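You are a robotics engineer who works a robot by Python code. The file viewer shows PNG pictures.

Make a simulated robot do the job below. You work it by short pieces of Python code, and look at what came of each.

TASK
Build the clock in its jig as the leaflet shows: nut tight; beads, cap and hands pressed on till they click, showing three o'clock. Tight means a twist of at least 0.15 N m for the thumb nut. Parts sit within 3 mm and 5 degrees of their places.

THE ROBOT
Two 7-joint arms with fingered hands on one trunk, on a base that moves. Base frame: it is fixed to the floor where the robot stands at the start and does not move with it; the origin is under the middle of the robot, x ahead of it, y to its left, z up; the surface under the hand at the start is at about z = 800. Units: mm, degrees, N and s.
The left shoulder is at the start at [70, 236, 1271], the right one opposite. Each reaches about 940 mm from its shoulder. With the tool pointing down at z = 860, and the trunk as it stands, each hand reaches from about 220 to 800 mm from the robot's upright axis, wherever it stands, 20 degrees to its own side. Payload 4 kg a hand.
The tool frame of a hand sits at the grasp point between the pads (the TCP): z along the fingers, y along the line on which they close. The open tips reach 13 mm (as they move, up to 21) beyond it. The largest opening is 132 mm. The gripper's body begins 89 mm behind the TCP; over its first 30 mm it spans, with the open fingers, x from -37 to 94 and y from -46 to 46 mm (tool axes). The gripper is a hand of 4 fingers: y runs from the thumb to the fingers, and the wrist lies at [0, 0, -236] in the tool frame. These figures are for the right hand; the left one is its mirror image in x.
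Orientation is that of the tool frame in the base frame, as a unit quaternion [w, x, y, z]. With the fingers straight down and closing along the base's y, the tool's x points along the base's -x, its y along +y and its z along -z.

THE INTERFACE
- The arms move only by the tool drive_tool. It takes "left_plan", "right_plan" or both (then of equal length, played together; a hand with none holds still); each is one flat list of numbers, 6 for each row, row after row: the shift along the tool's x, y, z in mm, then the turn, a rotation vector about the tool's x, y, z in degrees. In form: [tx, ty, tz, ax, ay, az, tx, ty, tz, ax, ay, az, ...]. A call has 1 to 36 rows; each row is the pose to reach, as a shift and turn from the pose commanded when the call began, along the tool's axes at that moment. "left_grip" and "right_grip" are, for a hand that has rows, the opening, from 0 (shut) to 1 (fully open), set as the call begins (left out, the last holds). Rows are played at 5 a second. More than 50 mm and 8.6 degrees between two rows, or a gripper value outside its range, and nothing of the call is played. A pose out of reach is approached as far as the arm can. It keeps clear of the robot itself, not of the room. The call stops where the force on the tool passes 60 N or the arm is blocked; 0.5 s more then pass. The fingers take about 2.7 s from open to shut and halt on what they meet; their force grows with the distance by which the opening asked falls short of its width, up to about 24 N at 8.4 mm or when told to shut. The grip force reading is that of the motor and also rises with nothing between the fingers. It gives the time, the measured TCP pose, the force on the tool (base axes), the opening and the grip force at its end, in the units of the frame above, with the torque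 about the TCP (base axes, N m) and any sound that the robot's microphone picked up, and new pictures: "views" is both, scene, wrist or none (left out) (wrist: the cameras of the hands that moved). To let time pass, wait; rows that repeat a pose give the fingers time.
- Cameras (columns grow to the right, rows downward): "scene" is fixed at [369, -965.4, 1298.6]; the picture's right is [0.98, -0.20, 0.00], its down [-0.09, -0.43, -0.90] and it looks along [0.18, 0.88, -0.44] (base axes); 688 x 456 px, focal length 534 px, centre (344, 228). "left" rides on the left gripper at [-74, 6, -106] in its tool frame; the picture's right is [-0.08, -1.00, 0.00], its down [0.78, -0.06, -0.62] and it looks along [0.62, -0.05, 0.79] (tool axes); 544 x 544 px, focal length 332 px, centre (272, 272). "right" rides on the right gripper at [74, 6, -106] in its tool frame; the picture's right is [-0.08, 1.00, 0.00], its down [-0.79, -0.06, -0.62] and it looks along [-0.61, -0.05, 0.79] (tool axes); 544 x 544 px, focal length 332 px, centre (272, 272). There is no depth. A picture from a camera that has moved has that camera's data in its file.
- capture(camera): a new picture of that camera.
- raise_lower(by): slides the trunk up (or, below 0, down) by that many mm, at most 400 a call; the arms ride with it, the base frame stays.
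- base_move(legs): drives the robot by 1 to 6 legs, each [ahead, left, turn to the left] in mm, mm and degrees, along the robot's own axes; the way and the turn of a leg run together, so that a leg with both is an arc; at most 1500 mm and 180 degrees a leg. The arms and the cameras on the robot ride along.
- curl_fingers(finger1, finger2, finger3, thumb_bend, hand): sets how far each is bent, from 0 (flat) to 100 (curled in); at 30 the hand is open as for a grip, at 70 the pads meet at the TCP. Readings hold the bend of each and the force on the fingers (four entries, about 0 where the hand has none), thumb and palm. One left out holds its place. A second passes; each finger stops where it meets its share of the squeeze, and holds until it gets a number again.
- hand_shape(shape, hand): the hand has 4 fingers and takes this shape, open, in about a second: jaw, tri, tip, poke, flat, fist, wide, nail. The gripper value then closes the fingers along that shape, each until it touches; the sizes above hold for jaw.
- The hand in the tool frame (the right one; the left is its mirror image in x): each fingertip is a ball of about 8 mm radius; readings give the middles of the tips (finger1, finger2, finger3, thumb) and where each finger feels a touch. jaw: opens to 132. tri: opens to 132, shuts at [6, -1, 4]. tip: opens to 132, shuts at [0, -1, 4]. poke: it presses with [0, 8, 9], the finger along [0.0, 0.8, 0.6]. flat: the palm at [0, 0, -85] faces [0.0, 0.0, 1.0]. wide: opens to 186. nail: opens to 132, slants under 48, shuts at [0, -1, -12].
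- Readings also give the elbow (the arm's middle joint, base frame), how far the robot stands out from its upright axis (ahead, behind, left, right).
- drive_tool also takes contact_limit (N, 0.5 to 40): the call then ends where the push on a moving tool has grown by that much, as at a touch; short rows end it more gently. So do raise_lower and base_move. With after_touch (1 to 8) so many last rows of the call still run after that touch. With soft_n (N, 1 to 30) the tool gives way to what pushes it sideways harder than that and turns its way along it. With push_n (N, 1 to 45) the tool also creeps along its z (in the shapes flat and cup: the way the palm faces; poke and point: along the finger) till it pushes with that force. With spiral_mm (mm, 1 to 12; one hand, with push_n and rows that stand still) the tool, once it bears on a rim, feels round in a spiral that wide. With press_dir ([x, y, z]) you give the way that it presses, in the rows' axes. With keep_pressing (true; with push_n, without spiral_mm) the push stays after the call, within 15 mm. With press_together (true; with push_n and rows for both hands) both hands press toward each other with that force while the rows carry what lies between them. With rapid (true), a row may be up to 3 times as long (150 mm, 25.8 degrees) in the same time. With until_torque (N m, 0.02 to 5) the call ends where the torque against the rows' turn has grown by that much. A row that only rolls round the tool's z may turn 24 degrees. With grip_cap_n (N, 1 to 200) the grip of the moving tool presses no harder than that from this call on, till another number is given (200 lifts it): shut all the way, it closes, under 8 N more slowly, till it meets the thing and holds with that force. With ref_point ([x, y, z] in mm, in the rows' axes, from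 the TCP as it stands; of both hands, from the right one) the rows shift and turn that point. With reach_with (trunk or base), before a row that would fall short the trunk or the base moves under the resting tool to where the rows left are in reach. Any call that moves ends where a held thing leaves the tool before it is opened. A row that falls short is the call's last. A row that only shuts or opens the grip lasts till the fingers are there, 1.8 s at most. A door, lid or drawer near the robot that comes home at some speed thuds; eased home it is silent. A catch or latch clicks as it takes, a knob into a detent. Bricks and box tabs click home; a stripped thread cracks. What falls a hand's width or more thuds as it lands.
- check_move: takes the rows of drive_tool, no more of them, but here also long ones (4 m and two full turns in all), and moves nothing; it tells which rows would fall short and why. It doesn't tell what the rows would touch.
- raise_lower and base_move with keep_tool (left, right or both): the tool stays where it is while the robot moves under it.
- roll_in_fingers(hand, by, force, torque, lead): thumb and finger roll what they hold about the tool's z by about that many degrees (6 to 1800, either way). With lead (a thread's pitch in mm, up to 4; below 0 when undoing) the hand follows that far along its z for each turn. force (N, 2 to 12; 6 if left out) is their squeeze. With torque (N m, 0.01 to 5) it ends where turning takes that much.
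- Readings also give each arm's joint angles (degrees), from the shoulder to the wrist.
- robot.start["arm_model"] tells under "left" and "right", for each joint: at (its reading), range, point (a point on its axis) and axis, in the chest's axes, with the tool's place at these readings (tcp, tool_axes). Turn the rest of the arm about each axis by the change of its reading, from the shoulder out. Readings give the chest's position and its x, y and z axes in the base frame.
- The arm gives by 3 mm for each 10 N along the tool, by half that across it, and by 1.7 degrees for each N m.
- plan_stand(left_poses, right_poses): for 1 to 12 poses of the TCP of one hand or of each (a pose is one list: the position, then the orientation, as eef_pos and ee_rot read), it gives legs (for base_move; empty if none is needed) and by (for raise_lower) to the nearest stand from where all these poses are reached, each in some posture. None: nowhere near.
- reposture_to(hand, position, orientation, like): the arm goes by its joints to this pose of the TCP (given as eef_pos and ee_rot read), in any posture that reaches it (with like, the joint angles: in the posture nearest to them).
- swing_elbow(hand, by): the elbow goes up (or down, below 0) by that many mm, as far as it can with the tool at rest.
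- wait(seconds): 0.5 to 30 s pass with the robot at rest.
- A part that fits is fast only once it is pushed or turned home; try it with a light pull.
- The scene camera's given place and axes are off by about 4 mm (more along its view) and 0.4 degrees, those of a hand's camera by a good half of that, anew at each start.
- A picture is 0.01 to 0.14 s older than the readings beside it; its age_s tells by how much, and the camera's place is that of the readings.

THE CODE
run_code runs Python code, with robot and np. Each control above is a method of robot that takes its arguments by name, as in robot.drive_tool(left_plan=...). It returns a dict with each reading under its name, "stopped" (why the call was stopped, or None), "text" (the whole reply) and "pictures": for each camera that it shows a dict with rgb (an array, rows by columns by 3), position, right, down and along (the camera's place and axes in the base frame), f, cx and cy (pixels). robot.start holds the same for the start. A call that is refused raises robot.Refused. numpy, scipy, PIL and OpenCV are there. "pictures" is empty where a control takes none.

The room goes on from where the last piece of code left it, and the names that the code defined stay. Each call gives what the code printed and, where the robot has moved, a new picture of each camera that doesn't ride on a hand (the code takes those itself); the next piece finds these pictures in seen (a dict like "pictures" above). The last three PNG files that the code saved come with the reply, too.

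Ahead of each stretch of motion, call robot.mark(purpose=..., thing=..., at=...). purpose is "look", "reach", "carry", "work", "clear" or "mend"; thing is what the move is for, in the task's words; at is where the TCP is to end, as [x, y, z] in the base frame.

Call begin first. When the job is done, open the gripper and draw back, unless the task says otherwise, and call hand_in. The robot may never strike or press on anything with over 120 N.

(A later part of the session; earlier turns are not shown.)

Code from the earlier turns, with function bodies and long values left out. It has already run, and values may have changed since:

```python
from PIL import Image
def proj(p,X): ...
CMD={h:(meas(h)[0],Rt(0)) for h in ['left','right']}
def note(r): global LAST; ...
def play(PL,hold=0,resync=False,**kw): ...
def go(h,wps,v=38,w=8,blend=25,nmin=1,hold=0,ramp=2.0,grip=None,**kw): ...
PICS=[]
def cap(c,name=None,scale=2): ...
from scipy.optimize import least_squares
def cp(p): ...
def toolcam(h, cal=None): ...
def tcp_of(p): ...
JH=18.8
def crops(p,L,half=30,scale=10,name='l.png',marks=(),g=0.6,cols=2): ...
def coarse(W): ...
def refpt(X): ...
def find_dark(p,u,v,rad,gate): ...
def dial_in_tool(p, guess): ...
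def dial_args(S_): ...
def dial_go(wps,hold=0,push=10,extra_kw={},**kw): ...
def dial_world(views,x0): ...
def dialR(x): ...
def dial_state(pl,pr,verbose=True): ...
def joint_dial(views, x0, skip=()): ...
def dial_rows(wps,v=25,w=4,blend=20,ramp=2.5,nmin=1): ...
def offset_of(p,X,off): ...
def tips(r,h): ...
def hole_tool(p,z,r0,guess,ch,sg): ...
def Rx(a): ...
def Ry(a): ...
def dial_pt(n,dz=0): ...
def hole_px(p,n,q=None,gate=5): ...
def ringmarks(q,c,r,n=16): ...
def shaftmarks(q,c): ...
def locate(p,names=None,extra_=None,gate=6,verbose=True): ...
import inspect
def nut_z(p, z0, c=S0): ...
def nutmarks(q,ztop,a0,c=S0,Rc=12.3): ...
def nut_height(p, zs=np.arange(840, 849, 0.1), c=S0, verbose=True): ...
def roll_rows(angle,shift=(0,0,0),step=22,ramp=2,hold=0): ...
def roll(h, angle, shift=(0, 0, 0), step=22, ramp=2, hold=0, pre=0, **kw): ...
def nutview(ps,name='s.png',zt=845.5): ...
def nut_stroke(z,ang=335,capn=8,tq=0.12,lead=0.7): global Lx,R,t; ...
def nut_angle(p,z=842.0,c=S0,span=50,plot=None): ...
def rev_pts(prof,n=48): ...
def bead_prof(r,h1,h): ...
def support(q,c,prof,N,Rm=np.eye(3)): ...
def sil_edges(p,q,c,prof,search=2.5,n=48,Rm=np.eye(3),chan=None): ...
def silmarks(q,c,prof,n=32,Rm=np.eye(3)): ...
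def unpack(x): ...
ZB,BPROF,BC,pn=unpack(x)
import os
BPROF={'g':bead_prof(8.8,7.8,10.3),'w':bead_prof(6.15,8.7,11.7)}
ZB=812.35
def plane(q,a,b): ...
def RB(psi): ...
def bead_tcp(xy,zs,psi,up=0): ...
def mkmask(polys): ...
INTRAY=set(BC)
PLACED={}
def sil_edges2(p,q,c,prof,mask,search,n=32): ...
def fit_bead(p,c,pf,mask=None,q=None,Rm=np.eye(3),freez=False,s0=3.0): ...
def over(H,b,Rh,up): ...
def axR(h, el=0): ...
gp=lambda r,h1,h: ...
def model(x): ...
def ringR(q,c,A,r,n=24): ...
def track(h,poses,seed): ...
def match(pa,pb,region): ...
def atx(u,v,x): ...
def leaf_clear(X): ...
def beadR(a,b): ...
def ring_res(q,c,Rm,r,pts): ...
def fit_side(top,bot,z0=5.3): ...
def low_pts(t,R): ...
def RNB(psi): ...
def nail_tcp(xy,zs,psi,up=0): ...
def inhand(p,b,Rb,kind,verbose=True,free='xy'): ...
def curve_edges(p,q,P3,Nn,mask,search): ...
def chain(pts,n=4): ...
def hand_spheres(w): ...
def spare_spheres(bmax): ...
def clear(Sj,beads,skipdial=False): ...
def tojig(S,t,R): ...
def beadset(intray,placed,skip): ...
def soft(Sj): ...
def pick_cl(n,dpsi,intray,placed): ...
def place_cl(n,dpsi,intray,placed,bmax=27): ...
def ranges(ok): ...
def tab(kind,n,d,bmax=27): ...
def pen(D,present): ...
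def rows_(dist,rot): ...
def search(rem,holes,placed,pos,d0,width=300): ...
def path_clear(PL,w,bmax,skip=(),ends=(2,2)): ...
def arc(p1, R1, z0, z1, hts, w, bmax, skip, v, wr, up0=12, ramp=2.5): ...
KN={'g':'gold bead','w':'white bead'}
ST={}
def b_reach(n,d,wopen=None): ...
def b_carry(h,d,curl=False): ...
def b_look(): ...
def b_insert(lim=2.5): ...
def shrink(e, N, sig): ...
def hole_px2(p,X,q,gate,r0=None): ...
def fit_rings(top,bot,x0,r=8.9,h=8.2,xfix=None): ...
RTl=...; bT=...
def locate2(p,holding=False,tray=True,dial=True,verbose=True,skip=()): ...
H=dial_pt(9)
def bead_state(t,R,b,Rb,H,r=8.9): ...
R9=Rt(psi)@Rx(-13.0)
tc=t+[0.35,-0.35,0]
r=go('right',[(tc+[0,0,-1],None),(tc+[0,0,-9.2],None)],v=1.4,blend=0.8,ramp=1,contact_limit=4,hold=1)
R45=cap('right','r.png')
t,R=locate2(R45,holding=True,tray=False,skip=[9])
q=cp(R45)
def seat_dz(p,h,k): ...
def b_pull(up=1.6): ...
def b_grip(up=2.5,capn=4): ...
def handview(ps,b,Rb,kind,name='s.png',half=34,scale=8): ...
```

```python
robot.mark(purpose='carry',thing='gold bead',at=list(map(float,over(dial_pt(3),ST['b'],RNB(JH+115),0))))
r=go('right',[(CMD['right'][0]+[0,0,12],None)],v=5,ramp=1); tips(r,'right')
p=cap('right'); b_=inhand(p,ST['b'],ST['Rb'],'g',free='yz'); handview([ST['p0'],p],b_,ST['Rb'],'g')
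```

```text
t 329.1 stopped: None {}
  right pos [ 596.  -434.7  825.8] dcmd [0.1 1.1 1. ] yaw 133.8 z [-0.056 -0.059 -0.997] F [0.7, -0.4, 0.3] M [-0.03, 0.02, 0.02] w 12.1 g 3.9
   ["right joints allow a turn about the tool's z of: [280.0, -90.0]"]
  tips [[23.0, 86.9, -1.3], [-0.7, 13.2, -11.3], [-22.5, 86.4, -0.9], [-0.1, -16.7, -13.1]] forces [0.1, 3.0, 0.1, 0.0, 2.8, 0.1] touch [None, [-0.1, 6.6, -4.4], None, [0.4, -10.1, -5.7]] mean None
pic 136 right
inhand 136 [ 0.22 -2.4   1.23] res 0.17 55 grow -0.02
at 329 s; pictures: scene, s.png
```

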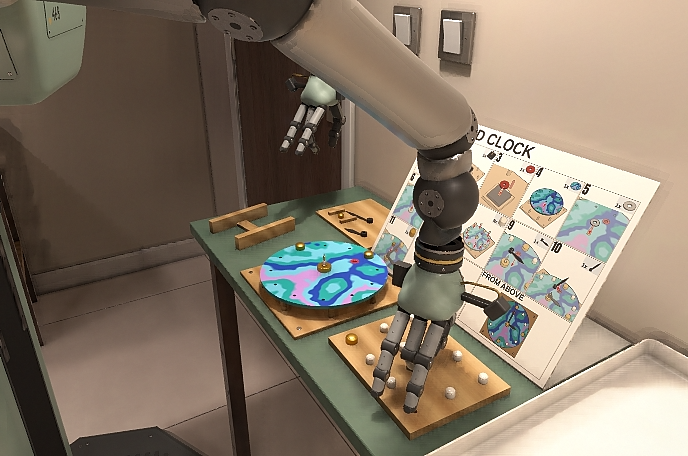

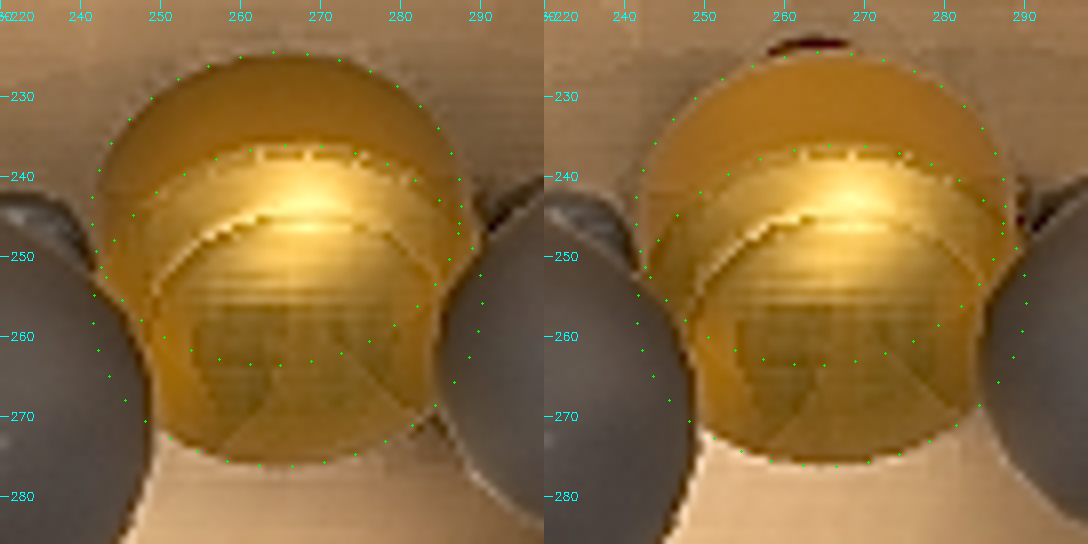

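```python
def b_carry(h,d,curl=False,v=20):
    n=ST['n']; k=n[0]; psi=JH+d; Rh=RNB(psi); H=dial_pt(h); b=ST['b']; INTRAY.discard(n); ST.update(hole=h,Rh=Rh)
    p0=CMD['right'][0]; up=12 if not curl else 15
    PL=arc(over(H,b,Rh,up),Rh,p0[2],0,(28,36,44,52),13,27,set(),v,7,up0=4,ramp=3.5)
    robot.mark(purpose='carry',thing=KN[k],at=list(map(float,over(H,b,Rh,0))))
    r=play(PL); tips(r,'right')
    if r['stopped']: raise RuntimeError('stopped')
    if curl: r=note(robot.curl_fingers(finger1=0,finger3=0,hand='right')); tips(r,'right')
    b0=ST['b'].copy(); b_look(); ST['moved']=float(np.linalg.norm(ST['b']-b0)); print('moved in hand',round(ST['moved'],2))
b_carry(3,115)
```

```text
arc: height 28 clear (22.7, 'dial', 12) rows 15
t 332.4 stopped: None {}
  right pos [ 531.5 -260.4  845.6] dcmd [-0.8  2.6 -0.8] yaw 133.9 z [-0.058 -0.06  -0.997] F [0.0, -0.6, -0.7] M [-0.03, 0.02, 0.02] w 11.4 g 4.0
   ["right joints allow a turn about the tool's z of: [250.0, -110.0]"]
  tips [[22.7, 85.8, -0.8], [-0.1, 12.4, -10.8], [-22.5, 86.4, -0.9], [-0.2, -16.9, -11.7]] forces [0.1, 2.5, 0.0, 0.0, 2.4, 0.0] touch [None, [0.1, 7.0, -3.8], None, [0.2, -11.2, -3.6]] mean None
pic 137 right
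locate 137 [ 1.15 -0.32  1.21 -0.02 -0.14  0.25] {'9': 0.1} {1: 0.1, 2: 0.3, 6: 0.1, 7: 0.0, 8: 0.2} {'rim': (66, 0.1)}
inhand 137 [ 0.22 -2.4   1.87] res 0.24 55 grow -0.07
bead - hole [-1.67  0.95 10.35]
moved in hand 0.71
at 332 s; pictures: scene, r.png, s.png
```

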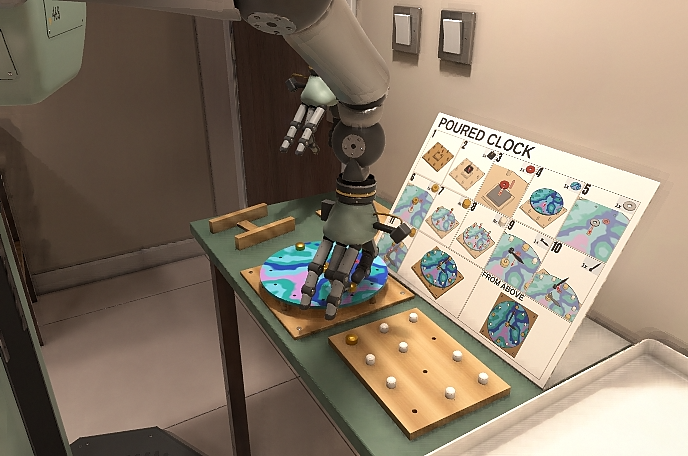

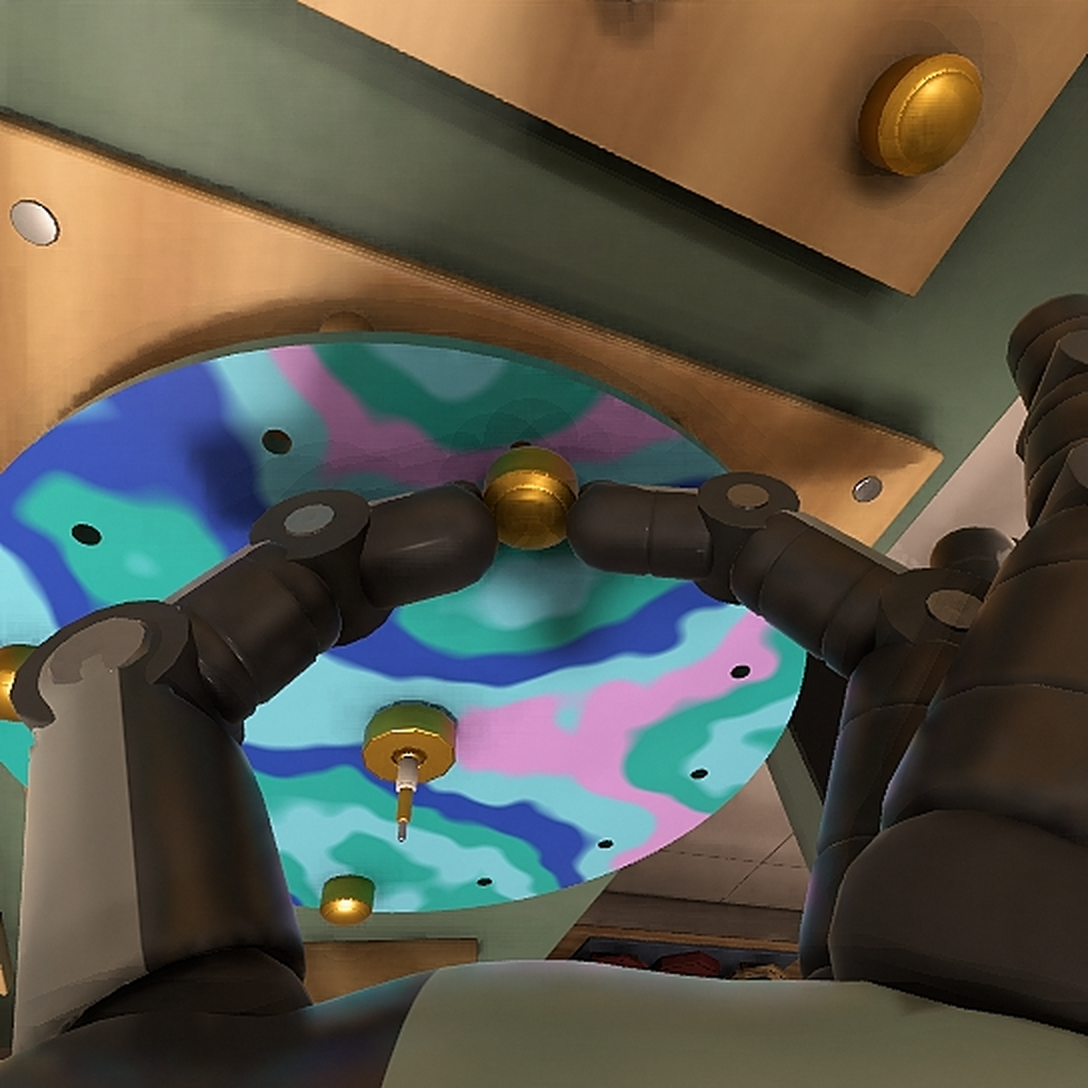

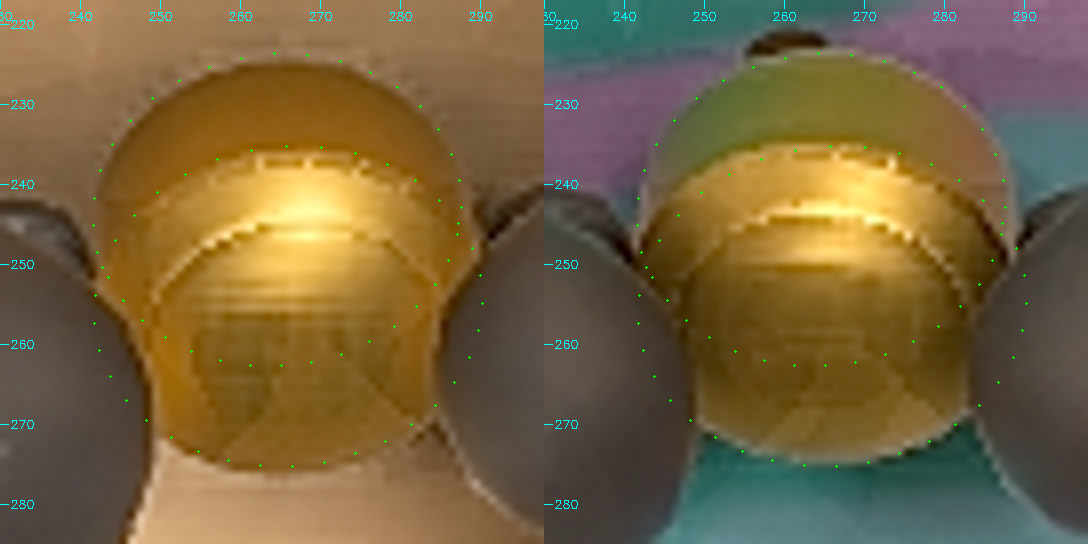

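```python
def b_insert(lim=3.5):
    e,t=ST['e'],ST['t']; CMD['right']=(t,ST['Rh']); tc=t-np.r_[e[:2],0]; k=ST['n'][0]; h=ST['hole']
    if np.linalg.norm(e[:2])>4.5 or e[2]<6.3: raise RuntimeError('hover is off')
    robot.mark(purpose='work',thing=KN[k],at=list(map(float,tc-[0,0,e[2]])))
    r=go('right',[(tc+[0,0,min(-0.3,7.8-e[2])],None),(tc+[0,0,-e[2]-1.0],None)],v=1.8,blend=0.8,ramp=1,contact_limit=lim,hold=1); tips(r,'right')
    p=cap('right','r.png'); t,R=locate2(p,holding=True,tray=False,skip=[h]); ST['t']=t; ST['dz']=seat_dz(p,h,k); ST['snap']='snap' in r['text']
    print('snap',ST['snap'],'above seat',ST['dz'],'hand-held model',(t+R@ST['b']-dial_pt(h)).round(2))
    q=cp(p); rr_,hh_=BPROF[k][1]; crops(p,[tuple(proj(q,dial_pt(h)+[0,0,5]))],34,8,'s.png',cols=1,g=0.7,marks=ringmarks(q,dial_pt(h),rr_,36)+ringmarks(q,dial_pt(h)+[0,0,hh_],rr_,36))
    return ST['snap']
if b_insert(): b_pull()
```

```text
t 334.4 stopped: None {}
  right pos [ 533.9 -262.5  836.5] dcmd [1.6 0.5 2.3] yaw 133.9 z [-0.056 -0.061 -0.997] F [0.1, 0.4, 1.6] M [0.02, -0.02, 0.0] w 11.7 g 4.2
   ["right joints allow a turn about the tool's z of: [250.0, -110.0]"]
  tips [[22.7, 85.8, -0.8], [-0.1, 12.4, -10.8], [-22.5, 86.4, -0.9], [-0.2, -16.9, -11.7]] forces [0.0, 3.4, 0.0, 0.0, 4.1, 0.0] touch [None, [0.4, 6.9, -4.1], None, [-0.2, -11.1, -3.8]] mean None
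pic 138 right
locate 138 [ 0.25 -0.2  -0.14  0.02 -0.01  0.02] {'9': 0.2} {1: 0.0, 6: 0.2, 7: 0.1, 8: 0.1} {'rim': (63, 0.17)}
snap False above seat (0.63, 0.55) hand-held model [0.79 0.4  0.29]
at 334 s; pictures: scene, r.png, s.png
```

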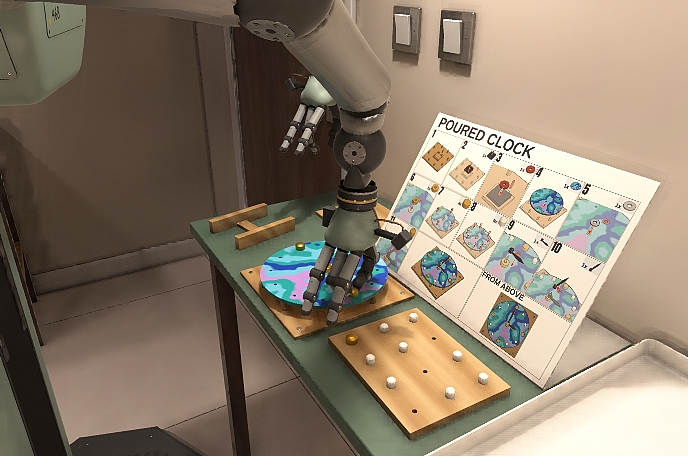

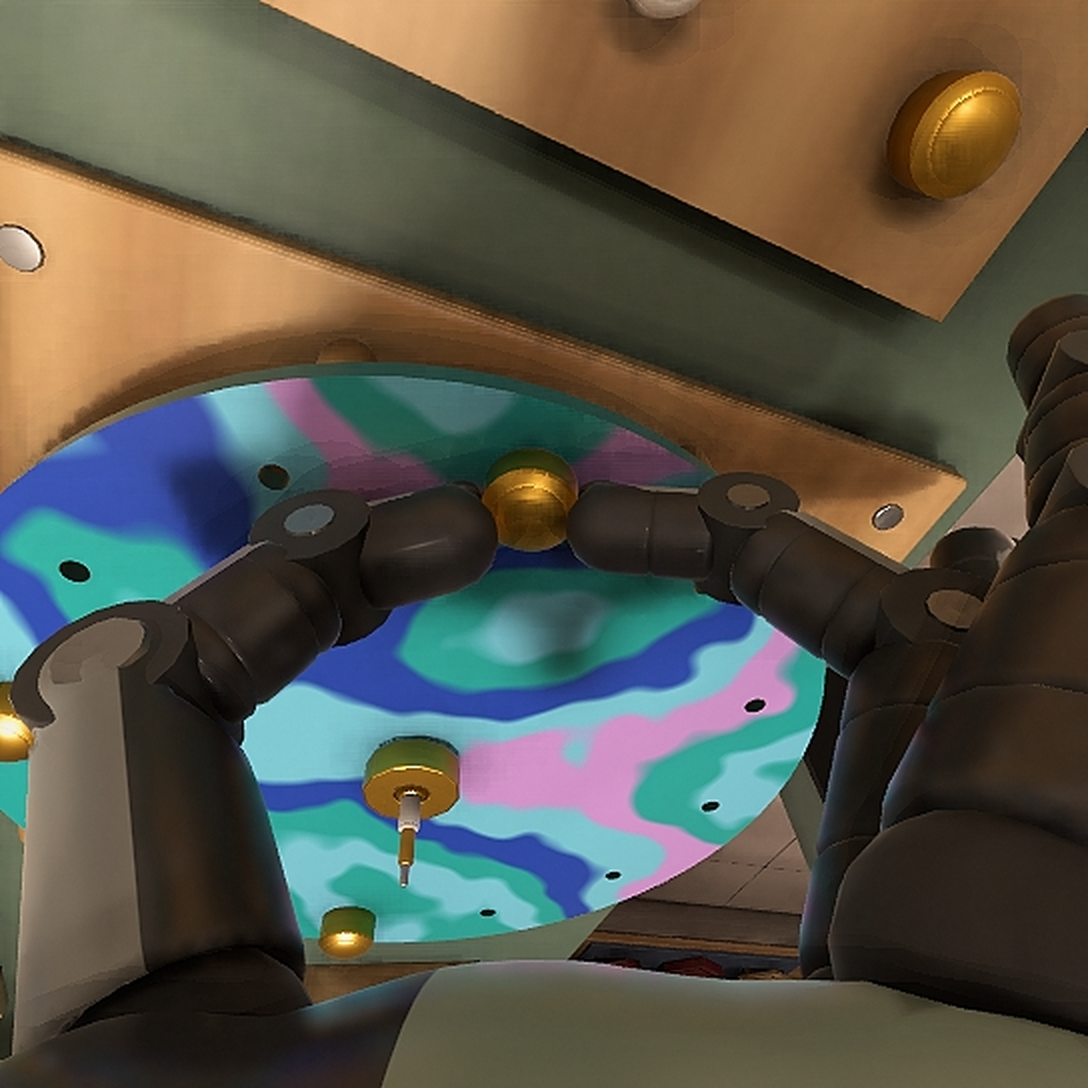

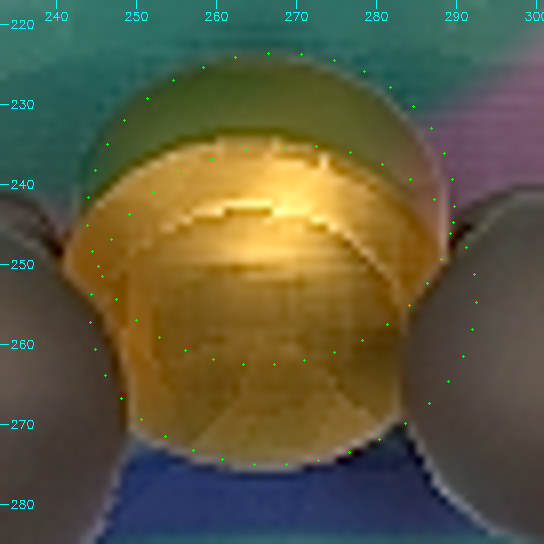

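```python
def b_press(dz=1.8,lim=6):
    k=ST['n'][0]; h=ST['hole']; e=ST['t']+tcp_of(PICS[-1])[1]@ST['b']-dial_pt(h); p0=CMD['right'][0]
    r=go('right',[(p0-np.r_[np.clip(e[:2],-1,1),dz],None)],v=0.8,ramp=0.5,contact_limit=lim,hold=1); tips(r,'right')
    p=cap('right','r.png'); t,R=locate2(p,holding=True,tray=False,skip=[h]); ST['t']=t; ST['dz']=seat_dz(p,h,k); ST['snap']='snap' in r['text']
    print('snap',ST['snap'],'above seat',ST['dz'],'hand-held model',(t+R@ST['b']-dial_pt(h)).round(2))
    q=cp(p); rr_,hh_=BPROF[k][1]; crops(p,[tuple(proj(q,dial_pt(h)+[0,0,5]))],34,8,'s.png',cols=1,g=0.7,marks=ringmarks(q,dial_pt(h),rr_,36)+ringmarks(q,dial_pt(h)+[0,0,hh_],rr_,36))
    return ST['snap']
if b_press(): b_pull()
```

```text
t 335.4 stopped: None {'heard': 'snap'}
  right pos [ 533.  -262.6  835.1] dcmd [1.5 0.8 2.7] yaw 133.9 z [-0.054 -0.06  -0.997] F [-1.0, 2.1, 3.9] M [0.0, -0.06, 0.0] w 12.2 g 3.9
   ["right joints allow a turn about the tool's z of: [250.0, -110.0]", 'heard: snap']
  tips [[22.7, 85.8, -0.8], [-0.7, 12.7, -10.8], [-22.5, 86.4, -0.9], [-0.2, -16.9, -11.7]] forces [0.0, 3.5, 0.0, 0.1, 5.9, 0.0] touch [None, [0.2, 6.9, -3.9], None, [-0.3, -9.9, -4.2]] mean None
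pic 139 right
locate 139 [ 0.43  0.77 -0.21  0.02 -0.   -0.06] {'9': 0.3} {1: 0.0, 6: 0.2, 7: 0.1, 8: 0.1} {'rim': (63, 0.11)}
snap True above seat (0.16, 0.34) hand-held model [ 0.31  0.4  -0.54]
t 336.5 stopped: None {}
  right pos [ 532.2 -262.6  836.7] dcmd [0.7 0.8 0.5] yaw 134.0 z [-0.056 -0.061 -0.997] F [-0.6, 1.4, -0.7] M [-0.01, -0.01, 0.0] w 11.3 g 3.1
   ["right joints allow a turn about the tool's z of: [250.0, -110.0]"]
  tips [[22.7, 85.8, -0.8], [-0.3, 12.2, -10.8], [-22.5, 86.4, -0.9], [-0.2, -16.9, -11.7]] forces [0.0, 2.0, 0.0, 0.1, 3.6, 0.1] touch [None, [-0.4, 7.0, -3.7], None, [0.3, -11.0, -3.6]] mean [0.07, 1.98, -0.89]
pic 140 right
locate 140 [ 0.89  0.77 -0.13  0.08  0.03 -0.15] {'9': 0.4} {1: 0.1, 5: 0.1, 6: 0.0, 7: 0.1, 8: 0.1} {'rim': (63, 0.1)}
hand rose 1.37 bead above seat (0.21, 0.19)
at 337 s; pictures: scene, r.png, s.png
```

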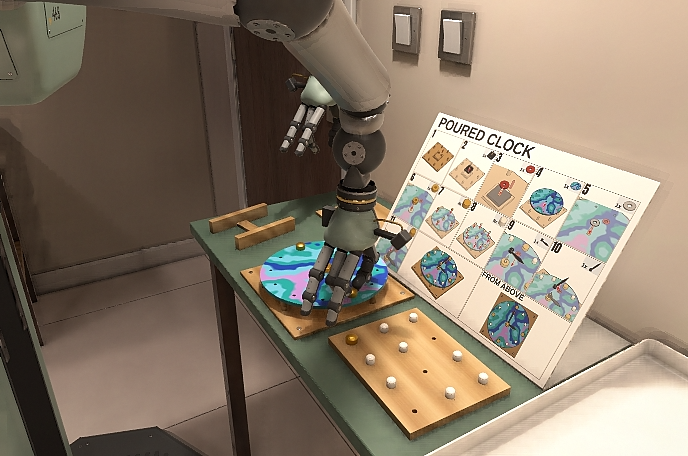

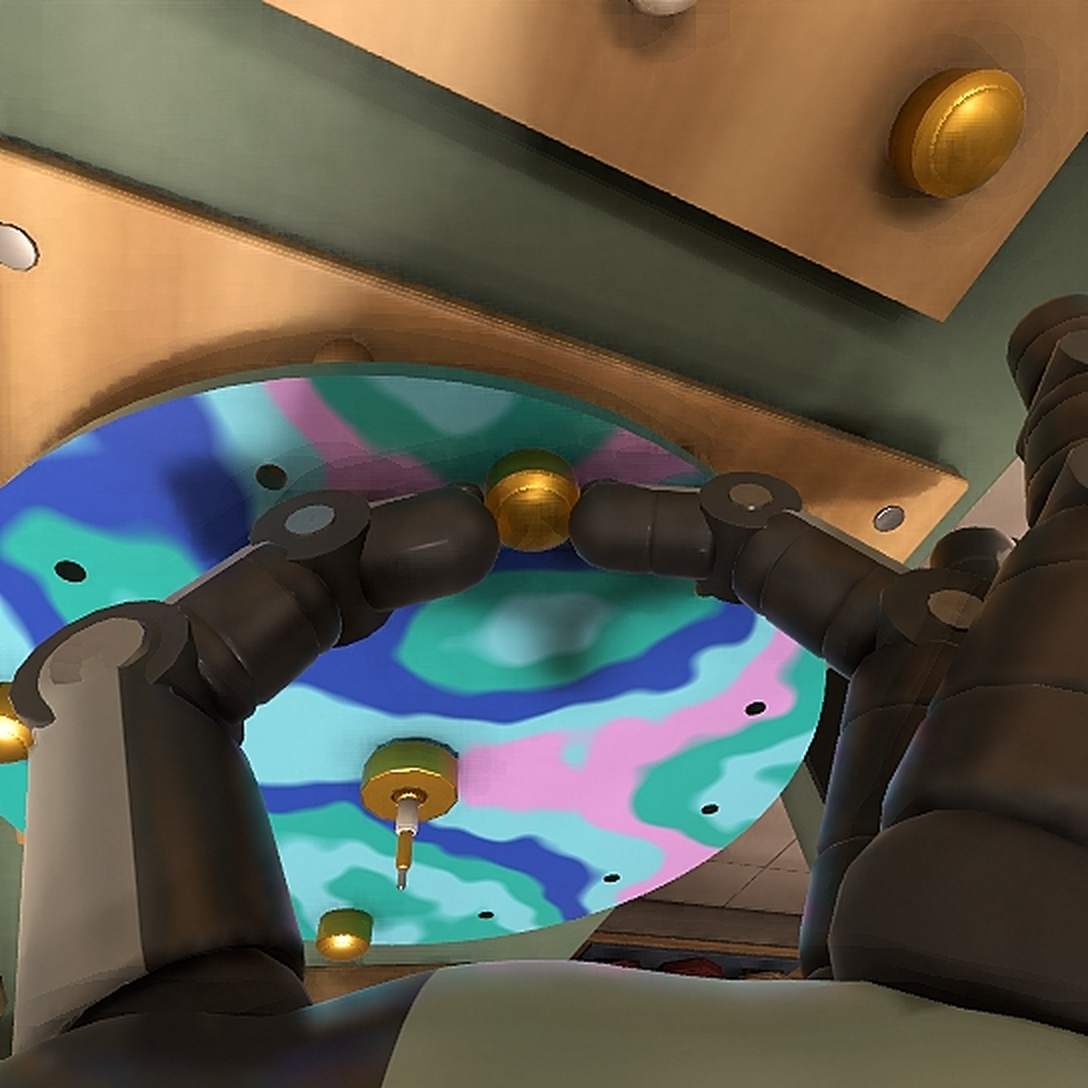

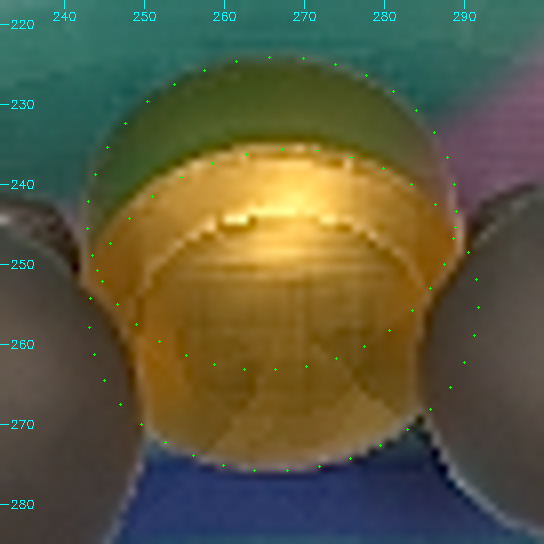

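```python
exec(inspect.getsource(b_insert).replace("-e[2]-1.0]","-e[2]-2.8]").replace("lim=3.5","lim=5"))
b_reach('g1',115); b_grip(up=1.8,capn=4); b_carry(6,115)
```

```text
arc: height 22 clear (18.1, 'dial', 2) rows 7
t 339.6 stopped: None {}
  right pos [ 511.7 -353.7  827.6] dcmd [-0.8 -0.7  1.3] yaw 134.0 z [-0.057 -0.058 -0.997] F [0.7, -0.1, 0.1] M [-0.01, -0.03, 0.03] w 25.7 g 0.2
   ["right joints allow a turn about the tool's z of: [260.0, -100.0]"]
pic 141 right
locate 141 [-0.02 -0.54  0.06  0.01  0.   -0.03] {'w1': 0.9, 'w4': 0.6, 'g1': 0.2, 'w3': 0.4} {} {}
bead fit [0.04 0.12] 0.1 43
offset [-0.1  0.6 -1.1] w 25.7
t 341.1 stopped: None {}
  right pos [ 512.9 -353.5  812.5] dcmd [ 0.3 -0.6  0.4] yaw 134.0 z [-0.057 -0.058 -0.997] F [0.1, 0.1, -0.2] M [0.03, 0.04, 0.0] w 25.7 g 0.1
   ["right joints allow a turn about the tool's z of: [260.0, -100.0]"]
pic 142 right
locate 142 [-0.4  -0.16  0.08  0.   -0.   -0.03] {'w1': 0.4, 'w4': 0.5, 'g1': 0.2} {} {}
offset [-0.69 -0.15  0.07] [0.1, 0.0, 0.0, 0.0, 0.0, 0.1]
t 343.3 stopped: None {}
  right pos [ 512.8 -351.9  812.5] dcmd [0.2 1.  0.4] yaw 134.0 z [-0.057 -0.058 -0.997] F [0.8, -0.5, 2.4] M [0.01, 0.0, 0.01] w 11.8 g 3.6
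   ["right joints allow a turn about the tool's z of: [260.0, -100.0]"]
  tips [[22.8, 87.1, 0.0], [-0.3, 12.7, -11.2], [-22.8, 87.9, -0.8], [0.8, -17.6, -13.2]] forces [0.0, 3.8, 0.0, 0.0, 3.1, 0.0] touch [None, [0.2, 7.3, -5.2], None, [0.4, -9.9, -7.7]] mean [-0.07, -0.23, 1.79]
pic 143 right
locate 143 [-0.04 -0.77 -0.27  0.01  0.01 -0.05] {'w1': 1.0, 'w4': 0.7} {} {}
inhand 143 [-0.76 -2.6  -0.16] res 0.19 54 grow -0.12
expected [-0.41 -2.74 -0.17]
arc: height 28 clear (21.6, 'dial', 12) rows 15
t 347.2 stopped: None {}
  right pos [ 416.2 -208.7  843.9] dcmd [ 0.3 -2.  -1.2] yaw 134.0 z [-0.056 -0.061 -0.997] F [-0.4, -0.1, 1.0] M [-0.01, -0.01, 0.01] w 11.6 g 4.1
   ["right joints allow a turn about the tool's z of: [220.0, -130.0]"]
  tips [[22.8, 87.1, 0.0], [-0.3, 12.7, -11.2], [-22.8, 87.9, -0.8], [0.8, -17.6, -13.2]] forces [0.0, 3.7, 0.0, 0.1, 3.6, 0.0] touch [None, [0.6, 7.2, -3.9], None, [-1.3, -11.1, -4.9]] mean None
pic 144 right
locate 144 [ 1.04  0.52 -0.81 -0.01  0.03 -0.03] {} {5: 0.1} {'rim': (50, 0.19)}
inhand 144 [-0.76 -2.46  0.99] res 0.28 55 grow 0.11
bead - hole [-0.82 -1.07  9.66]
moved in hand 1.16
at 347 s; pictures: scene, r.png, s.png
```

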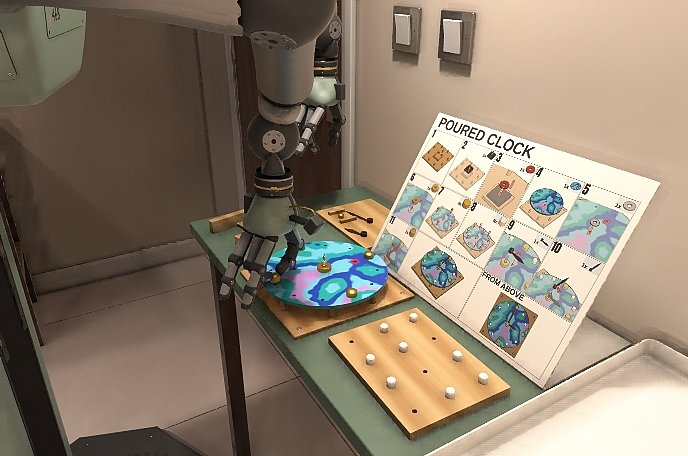

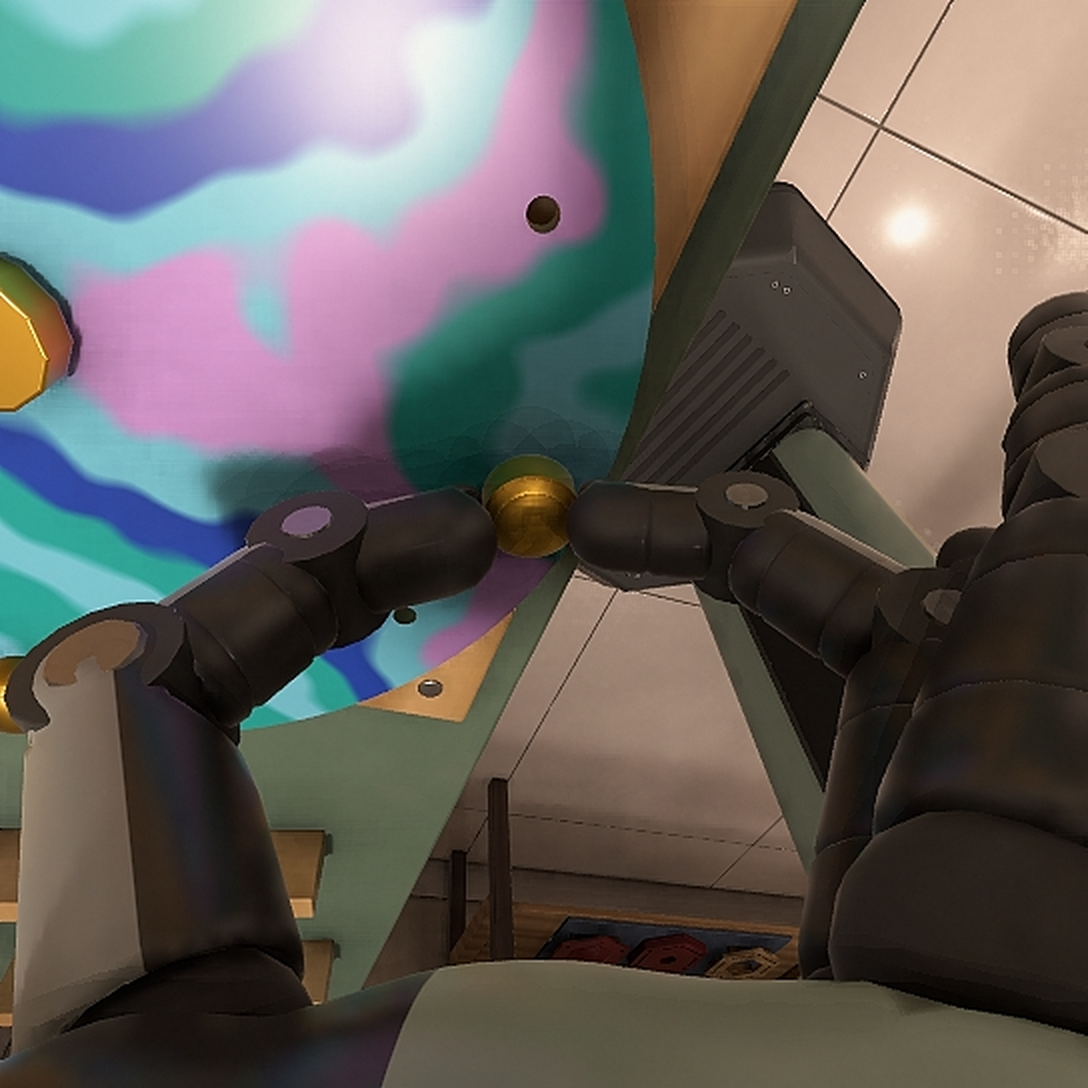

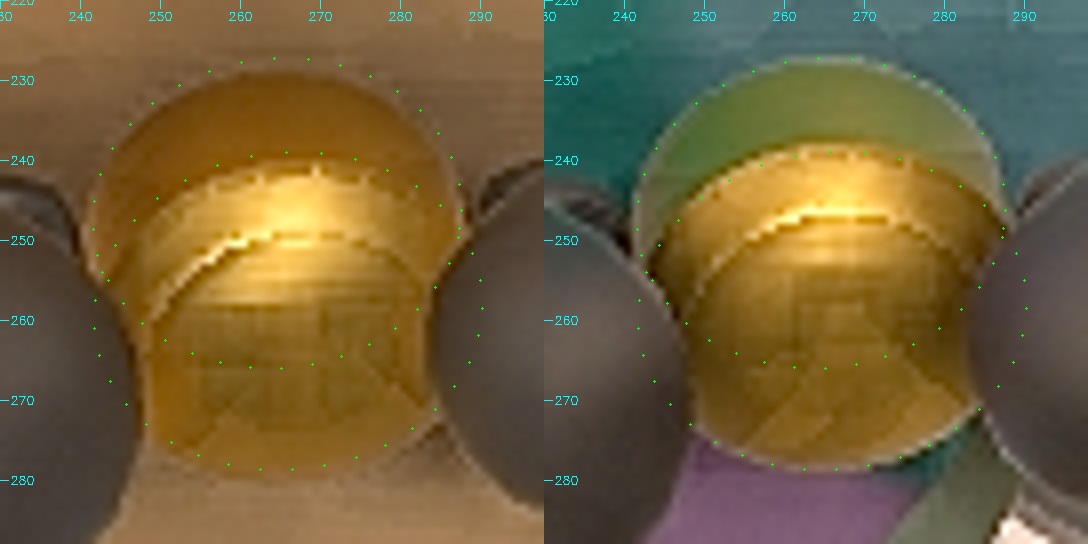

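```python
import inspect
if b_insert(): b_pull()
print(PLACED)
```

```text
t 349.7 stopped: stopped in row 10 (right hand): the force on the tool changed by as much as was asked; the commanded pose now lies on the row's line, as far along as the tool got {'heard': 'snap'}
  right pos [ 413.7 -207.6  834.7] dcmd [0. 0. 0.] yaw 133.9 z [-0.057 -0.058 -0.997] F [-0.1, -0.4, 0.5] M [0.01, 0.0, 0.0] w 11.7 g 4.2
   ["right joints allow a turn about the tool's z of: [220.0, -130.0]", 'heard: snap', "stopped in row 10 (right hand): the force on the tool changed by as much as was asked; the commanded pose now lies on the row's line, as far along as the tool got"]
  tips [[22.8, 87.1, 0.0], [-0.3, 12.7, -11.2], [-22.8, 87.9, -0.8], [-0.5, -17.2, -12.3]] forces [0.2, 3.3, 0.0, 0.0, 4.7, 0.0] touch [None, [0.2, 7.0, -3.6], None, [-0.3, -10.8, -6.4]] mean None
pic 145 right
locate 145 [-0.61  0.95  0.96  0.01 -0.01  0.06] {} {5: 0.1} {'rim': (53, 0.13)}
snap True above seat (0.24, 0.14) hand-held model [-0.21 -0.17  0.43]
t 350.5 stopped: None {}
  right pos [ 414.4 -206.4  836.5] dcmd [0.7 1.2 0.2] yaw 133.9 z [-0.056 -0.061 -0.997] F [-0.3, -0.9, -1.6] M [0.03, -0.03, 0.02] w 11.2 g 4.0
   ["right joints allow a turn about the tool's z of: [220.0, -130.0]"]
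  tips [[22.8, 87.1, 0.0], [-0.3, 12.7, -11.2], [-22.8, 87.9, -0.8], [-0.5, -17.2, -12.3]] forces [0.1, 3.3, 0.0, 0.0, 2.8, 0.0] touch [None, [-1.6, 7.5, -4.5], None, [0.1, -11.1, -4.6]] mean [0.0, 0.24, -0.96]
pic 146 right
locate 146 [-0.66  0.03 -0.53 -0.01  0.   -0.06] {} {5: 0.0} {'rim': (54, 0.17)}
hand rose 1.07 bead above seat (0.54, 0.22)
{12: 'g', 9: 'g', 3: 'g', 6: 'g'}
at 351 s; pictures: scene, r.png, s.png
```

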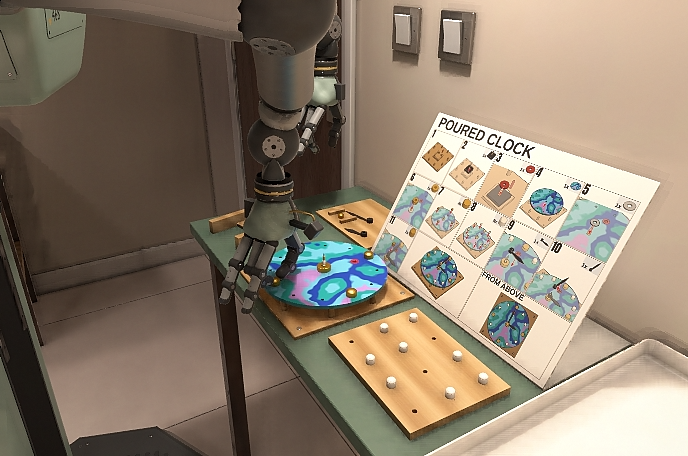

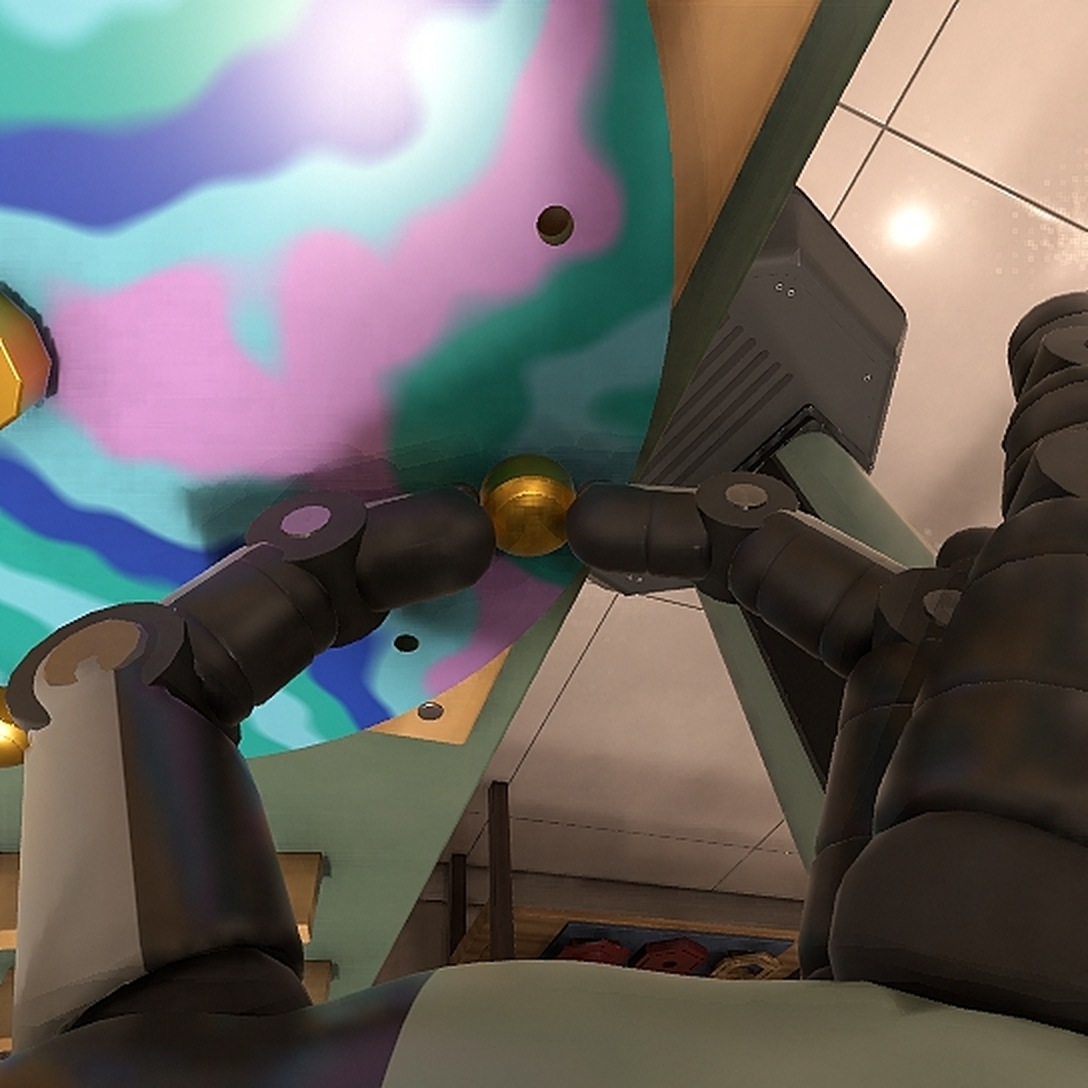

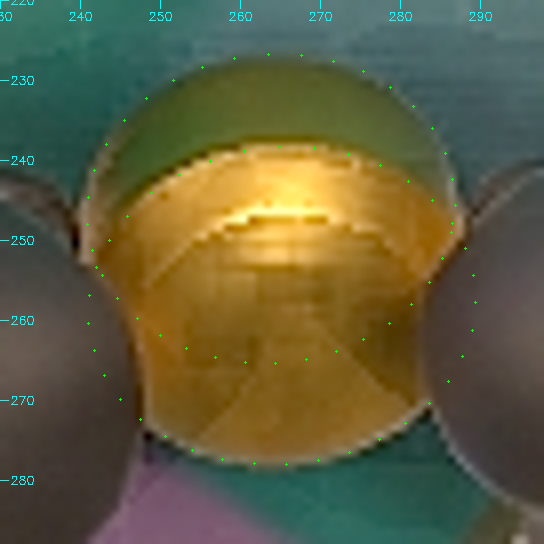

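```python
print(pick_cl('w1',130,INTRAY,PLACED), place_cl(2,150,INTRAY,PLACED))
b_reach('w1',130,wopen=22)
```

```text
(np.float64(17.84956172547965), 0, 'w4') (np.float64(8.054094239035706), 'sw4')
arc: height 22 clear (16.3, 'dial', 4) rows 11
t 354.8 stopped: None {}
  right pos [ 527.8 -402.2  827.3] dcmd [-0.9  0.8  1. ] yaw 148.9 z [-0.038 -0.068 -0.997] F [-0.2, -0.8, 0.1] M [0.02, -0.03, -0.02] w 21.7 g 0.2
   ["right joints allow a turn about the tool's z of: [280.0, -80.0]"]
pic 147 right
locate 147 [-0.41  1.25 -0.58 -0.02 -0.01 -0.07] {'w1': 0.1, 'w4': 1.3, 'w3': 0.2, 'w0': 0.5} {} {}
bead fit [-0.1  -0.18] 0.23 44
offset [ 0.1 -0.6 -0.1] w 21.7
at 355 s; pictures: scene, r.png
```

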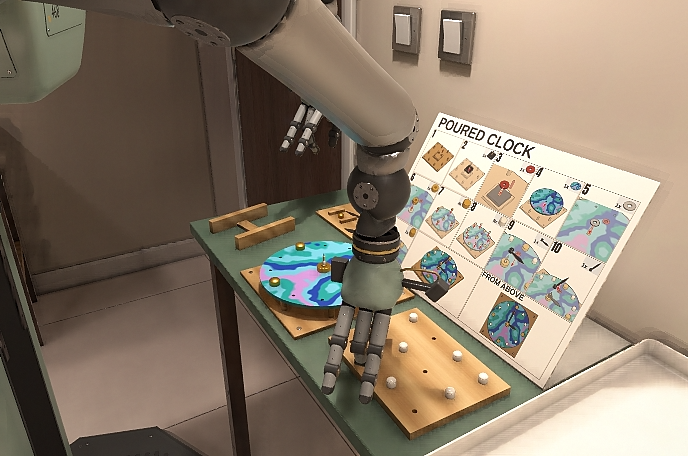

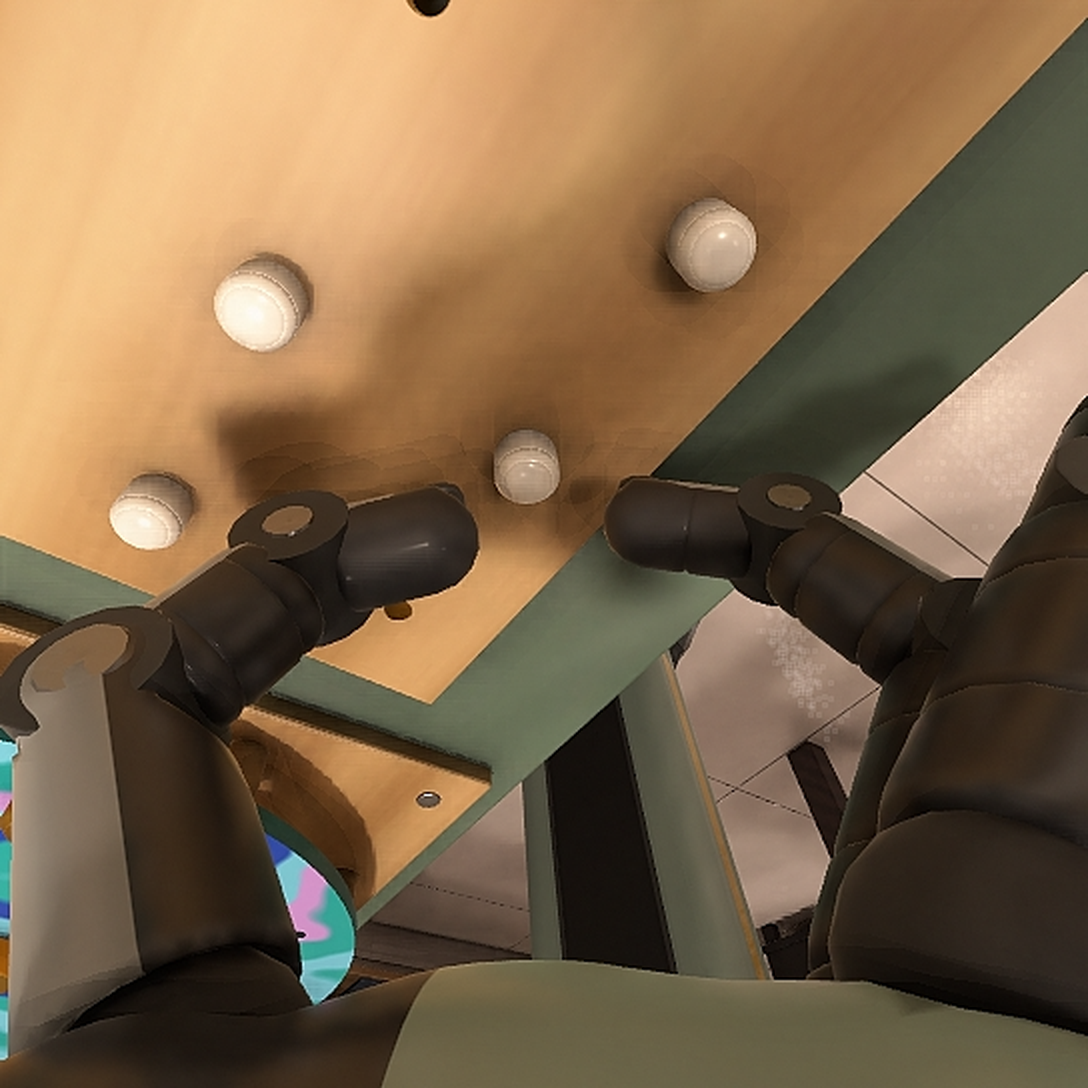

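```python
def b_grip(up=2.5,capn=4):
    n,psi=ST['n'],ST['psi']; k=n[0]; g=lambda u:nail_tcp(BC[n],ZB,psi,u)
    r=go('right',[(g(up+7),None),(g(up),None)],v=4.5,blend=4,contact_limit=3)
    p=cap('right'); t,R=locate2(p,dial=False); e=g(up)-t; print('offset',e.round(2),r['right_finger forces']); CMD['right']=(t,RNB(psi))
    if np.linalg.norm(e[:2])>2.0 or abs(e[2])>2.2: raise RuntimeError('not at the bead')
    r=go('right',[(g(up),None)],v=3,ramp=0.1,hold=5,grip=0.0,grip_cap_n=capn); tips(r,'right')
    if r['right_finger forces'][1]<capn*0.55: r=play({'right':[CMD['right']]*3}); tips(r,'right')
    p=cap('right','r.png'); t,R=locate2(p,dial=False,holding=True,skip=[n]); b=R.T@(np.r_[BC[n],ZB]-t); ST['Rb']=R.T.copy(); ST['b']=inhand(p,b,ST['Rb'],k); ST['p0']=p
    print('expected',b.round(2)); handview([p],ST['b'],ST['Rb'],k)
    if r['right_finger forces'][1]<capn*0.55 or r['right_grip_width']<3: raise RuntimeError('grip looks wrong')
b_grip(up=3.7,capn=4)
```

```text
t 356.2 stopped: None {}
  right pos [ 528.6 -402.7  815.3] dcmd [-0.   0.5  1.3] yaw 148.9 z [-0.037 -0.073 -0.997] F [0.4, -0.3, -0.9] M [-0.02, -0.03, 0.02] w 21.7 g 0.1
   ["right joints allow a turn about the tool's z of: [280.0, -80.0]"]
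pic 148 right
locate 148 [ 0.77  0.62 -0.46 -0.01  0.01 -0.05] {'w1': 0.3, 'w4': 1.0, 'w3': 0.6, 'w0': 0.6} {} {}
offset [-0.45 -0.1  -0.95] [0.0, 0.0, 0.0, 0.0, 0.1, 0.0]
t 357.8 stopped: None {}
  right pos [ 528.3 -405.2  814.6] dcmd [-0.3 -2.   0.6] yaw 148.9 z [-0.036 -0.071 -0.997] F [0.6, -0.7, 1.0] M [0.01, -0.01, 0.0] w 5.8 g 4.2
   ["right joints allow a turn about the tool's z of: [280.0, -80.0]"]
  tips [[22.5, 95.4, -5.4], [0.3, 10.0, -11.3], [-22.5, 93.3, -5.1], [-0.3, -14.7, -11.3]] forces [0.0, 3.5, 0.1, 0.0, 3.5, 0.0] touch [None, [-0.9, 4.1, -4.6], None, [-0.6, -8.5, -4.6]] mean [0.18, -0.04, 0.42]
pic 149 right
locate 149 [-0.26  0.62 -0.13 -0.01  0.   -0.08] {'w4': 1.0, 'w3': 0.2, 'w0': 0.6} {} {}
inhand 149 [-0.93 -2.63  1.78] res 0.13 44 grow -0.07
expected [-0.75 -3.69  1.7 ]
at 358 s; pictures: scene, r.png, s.png
```

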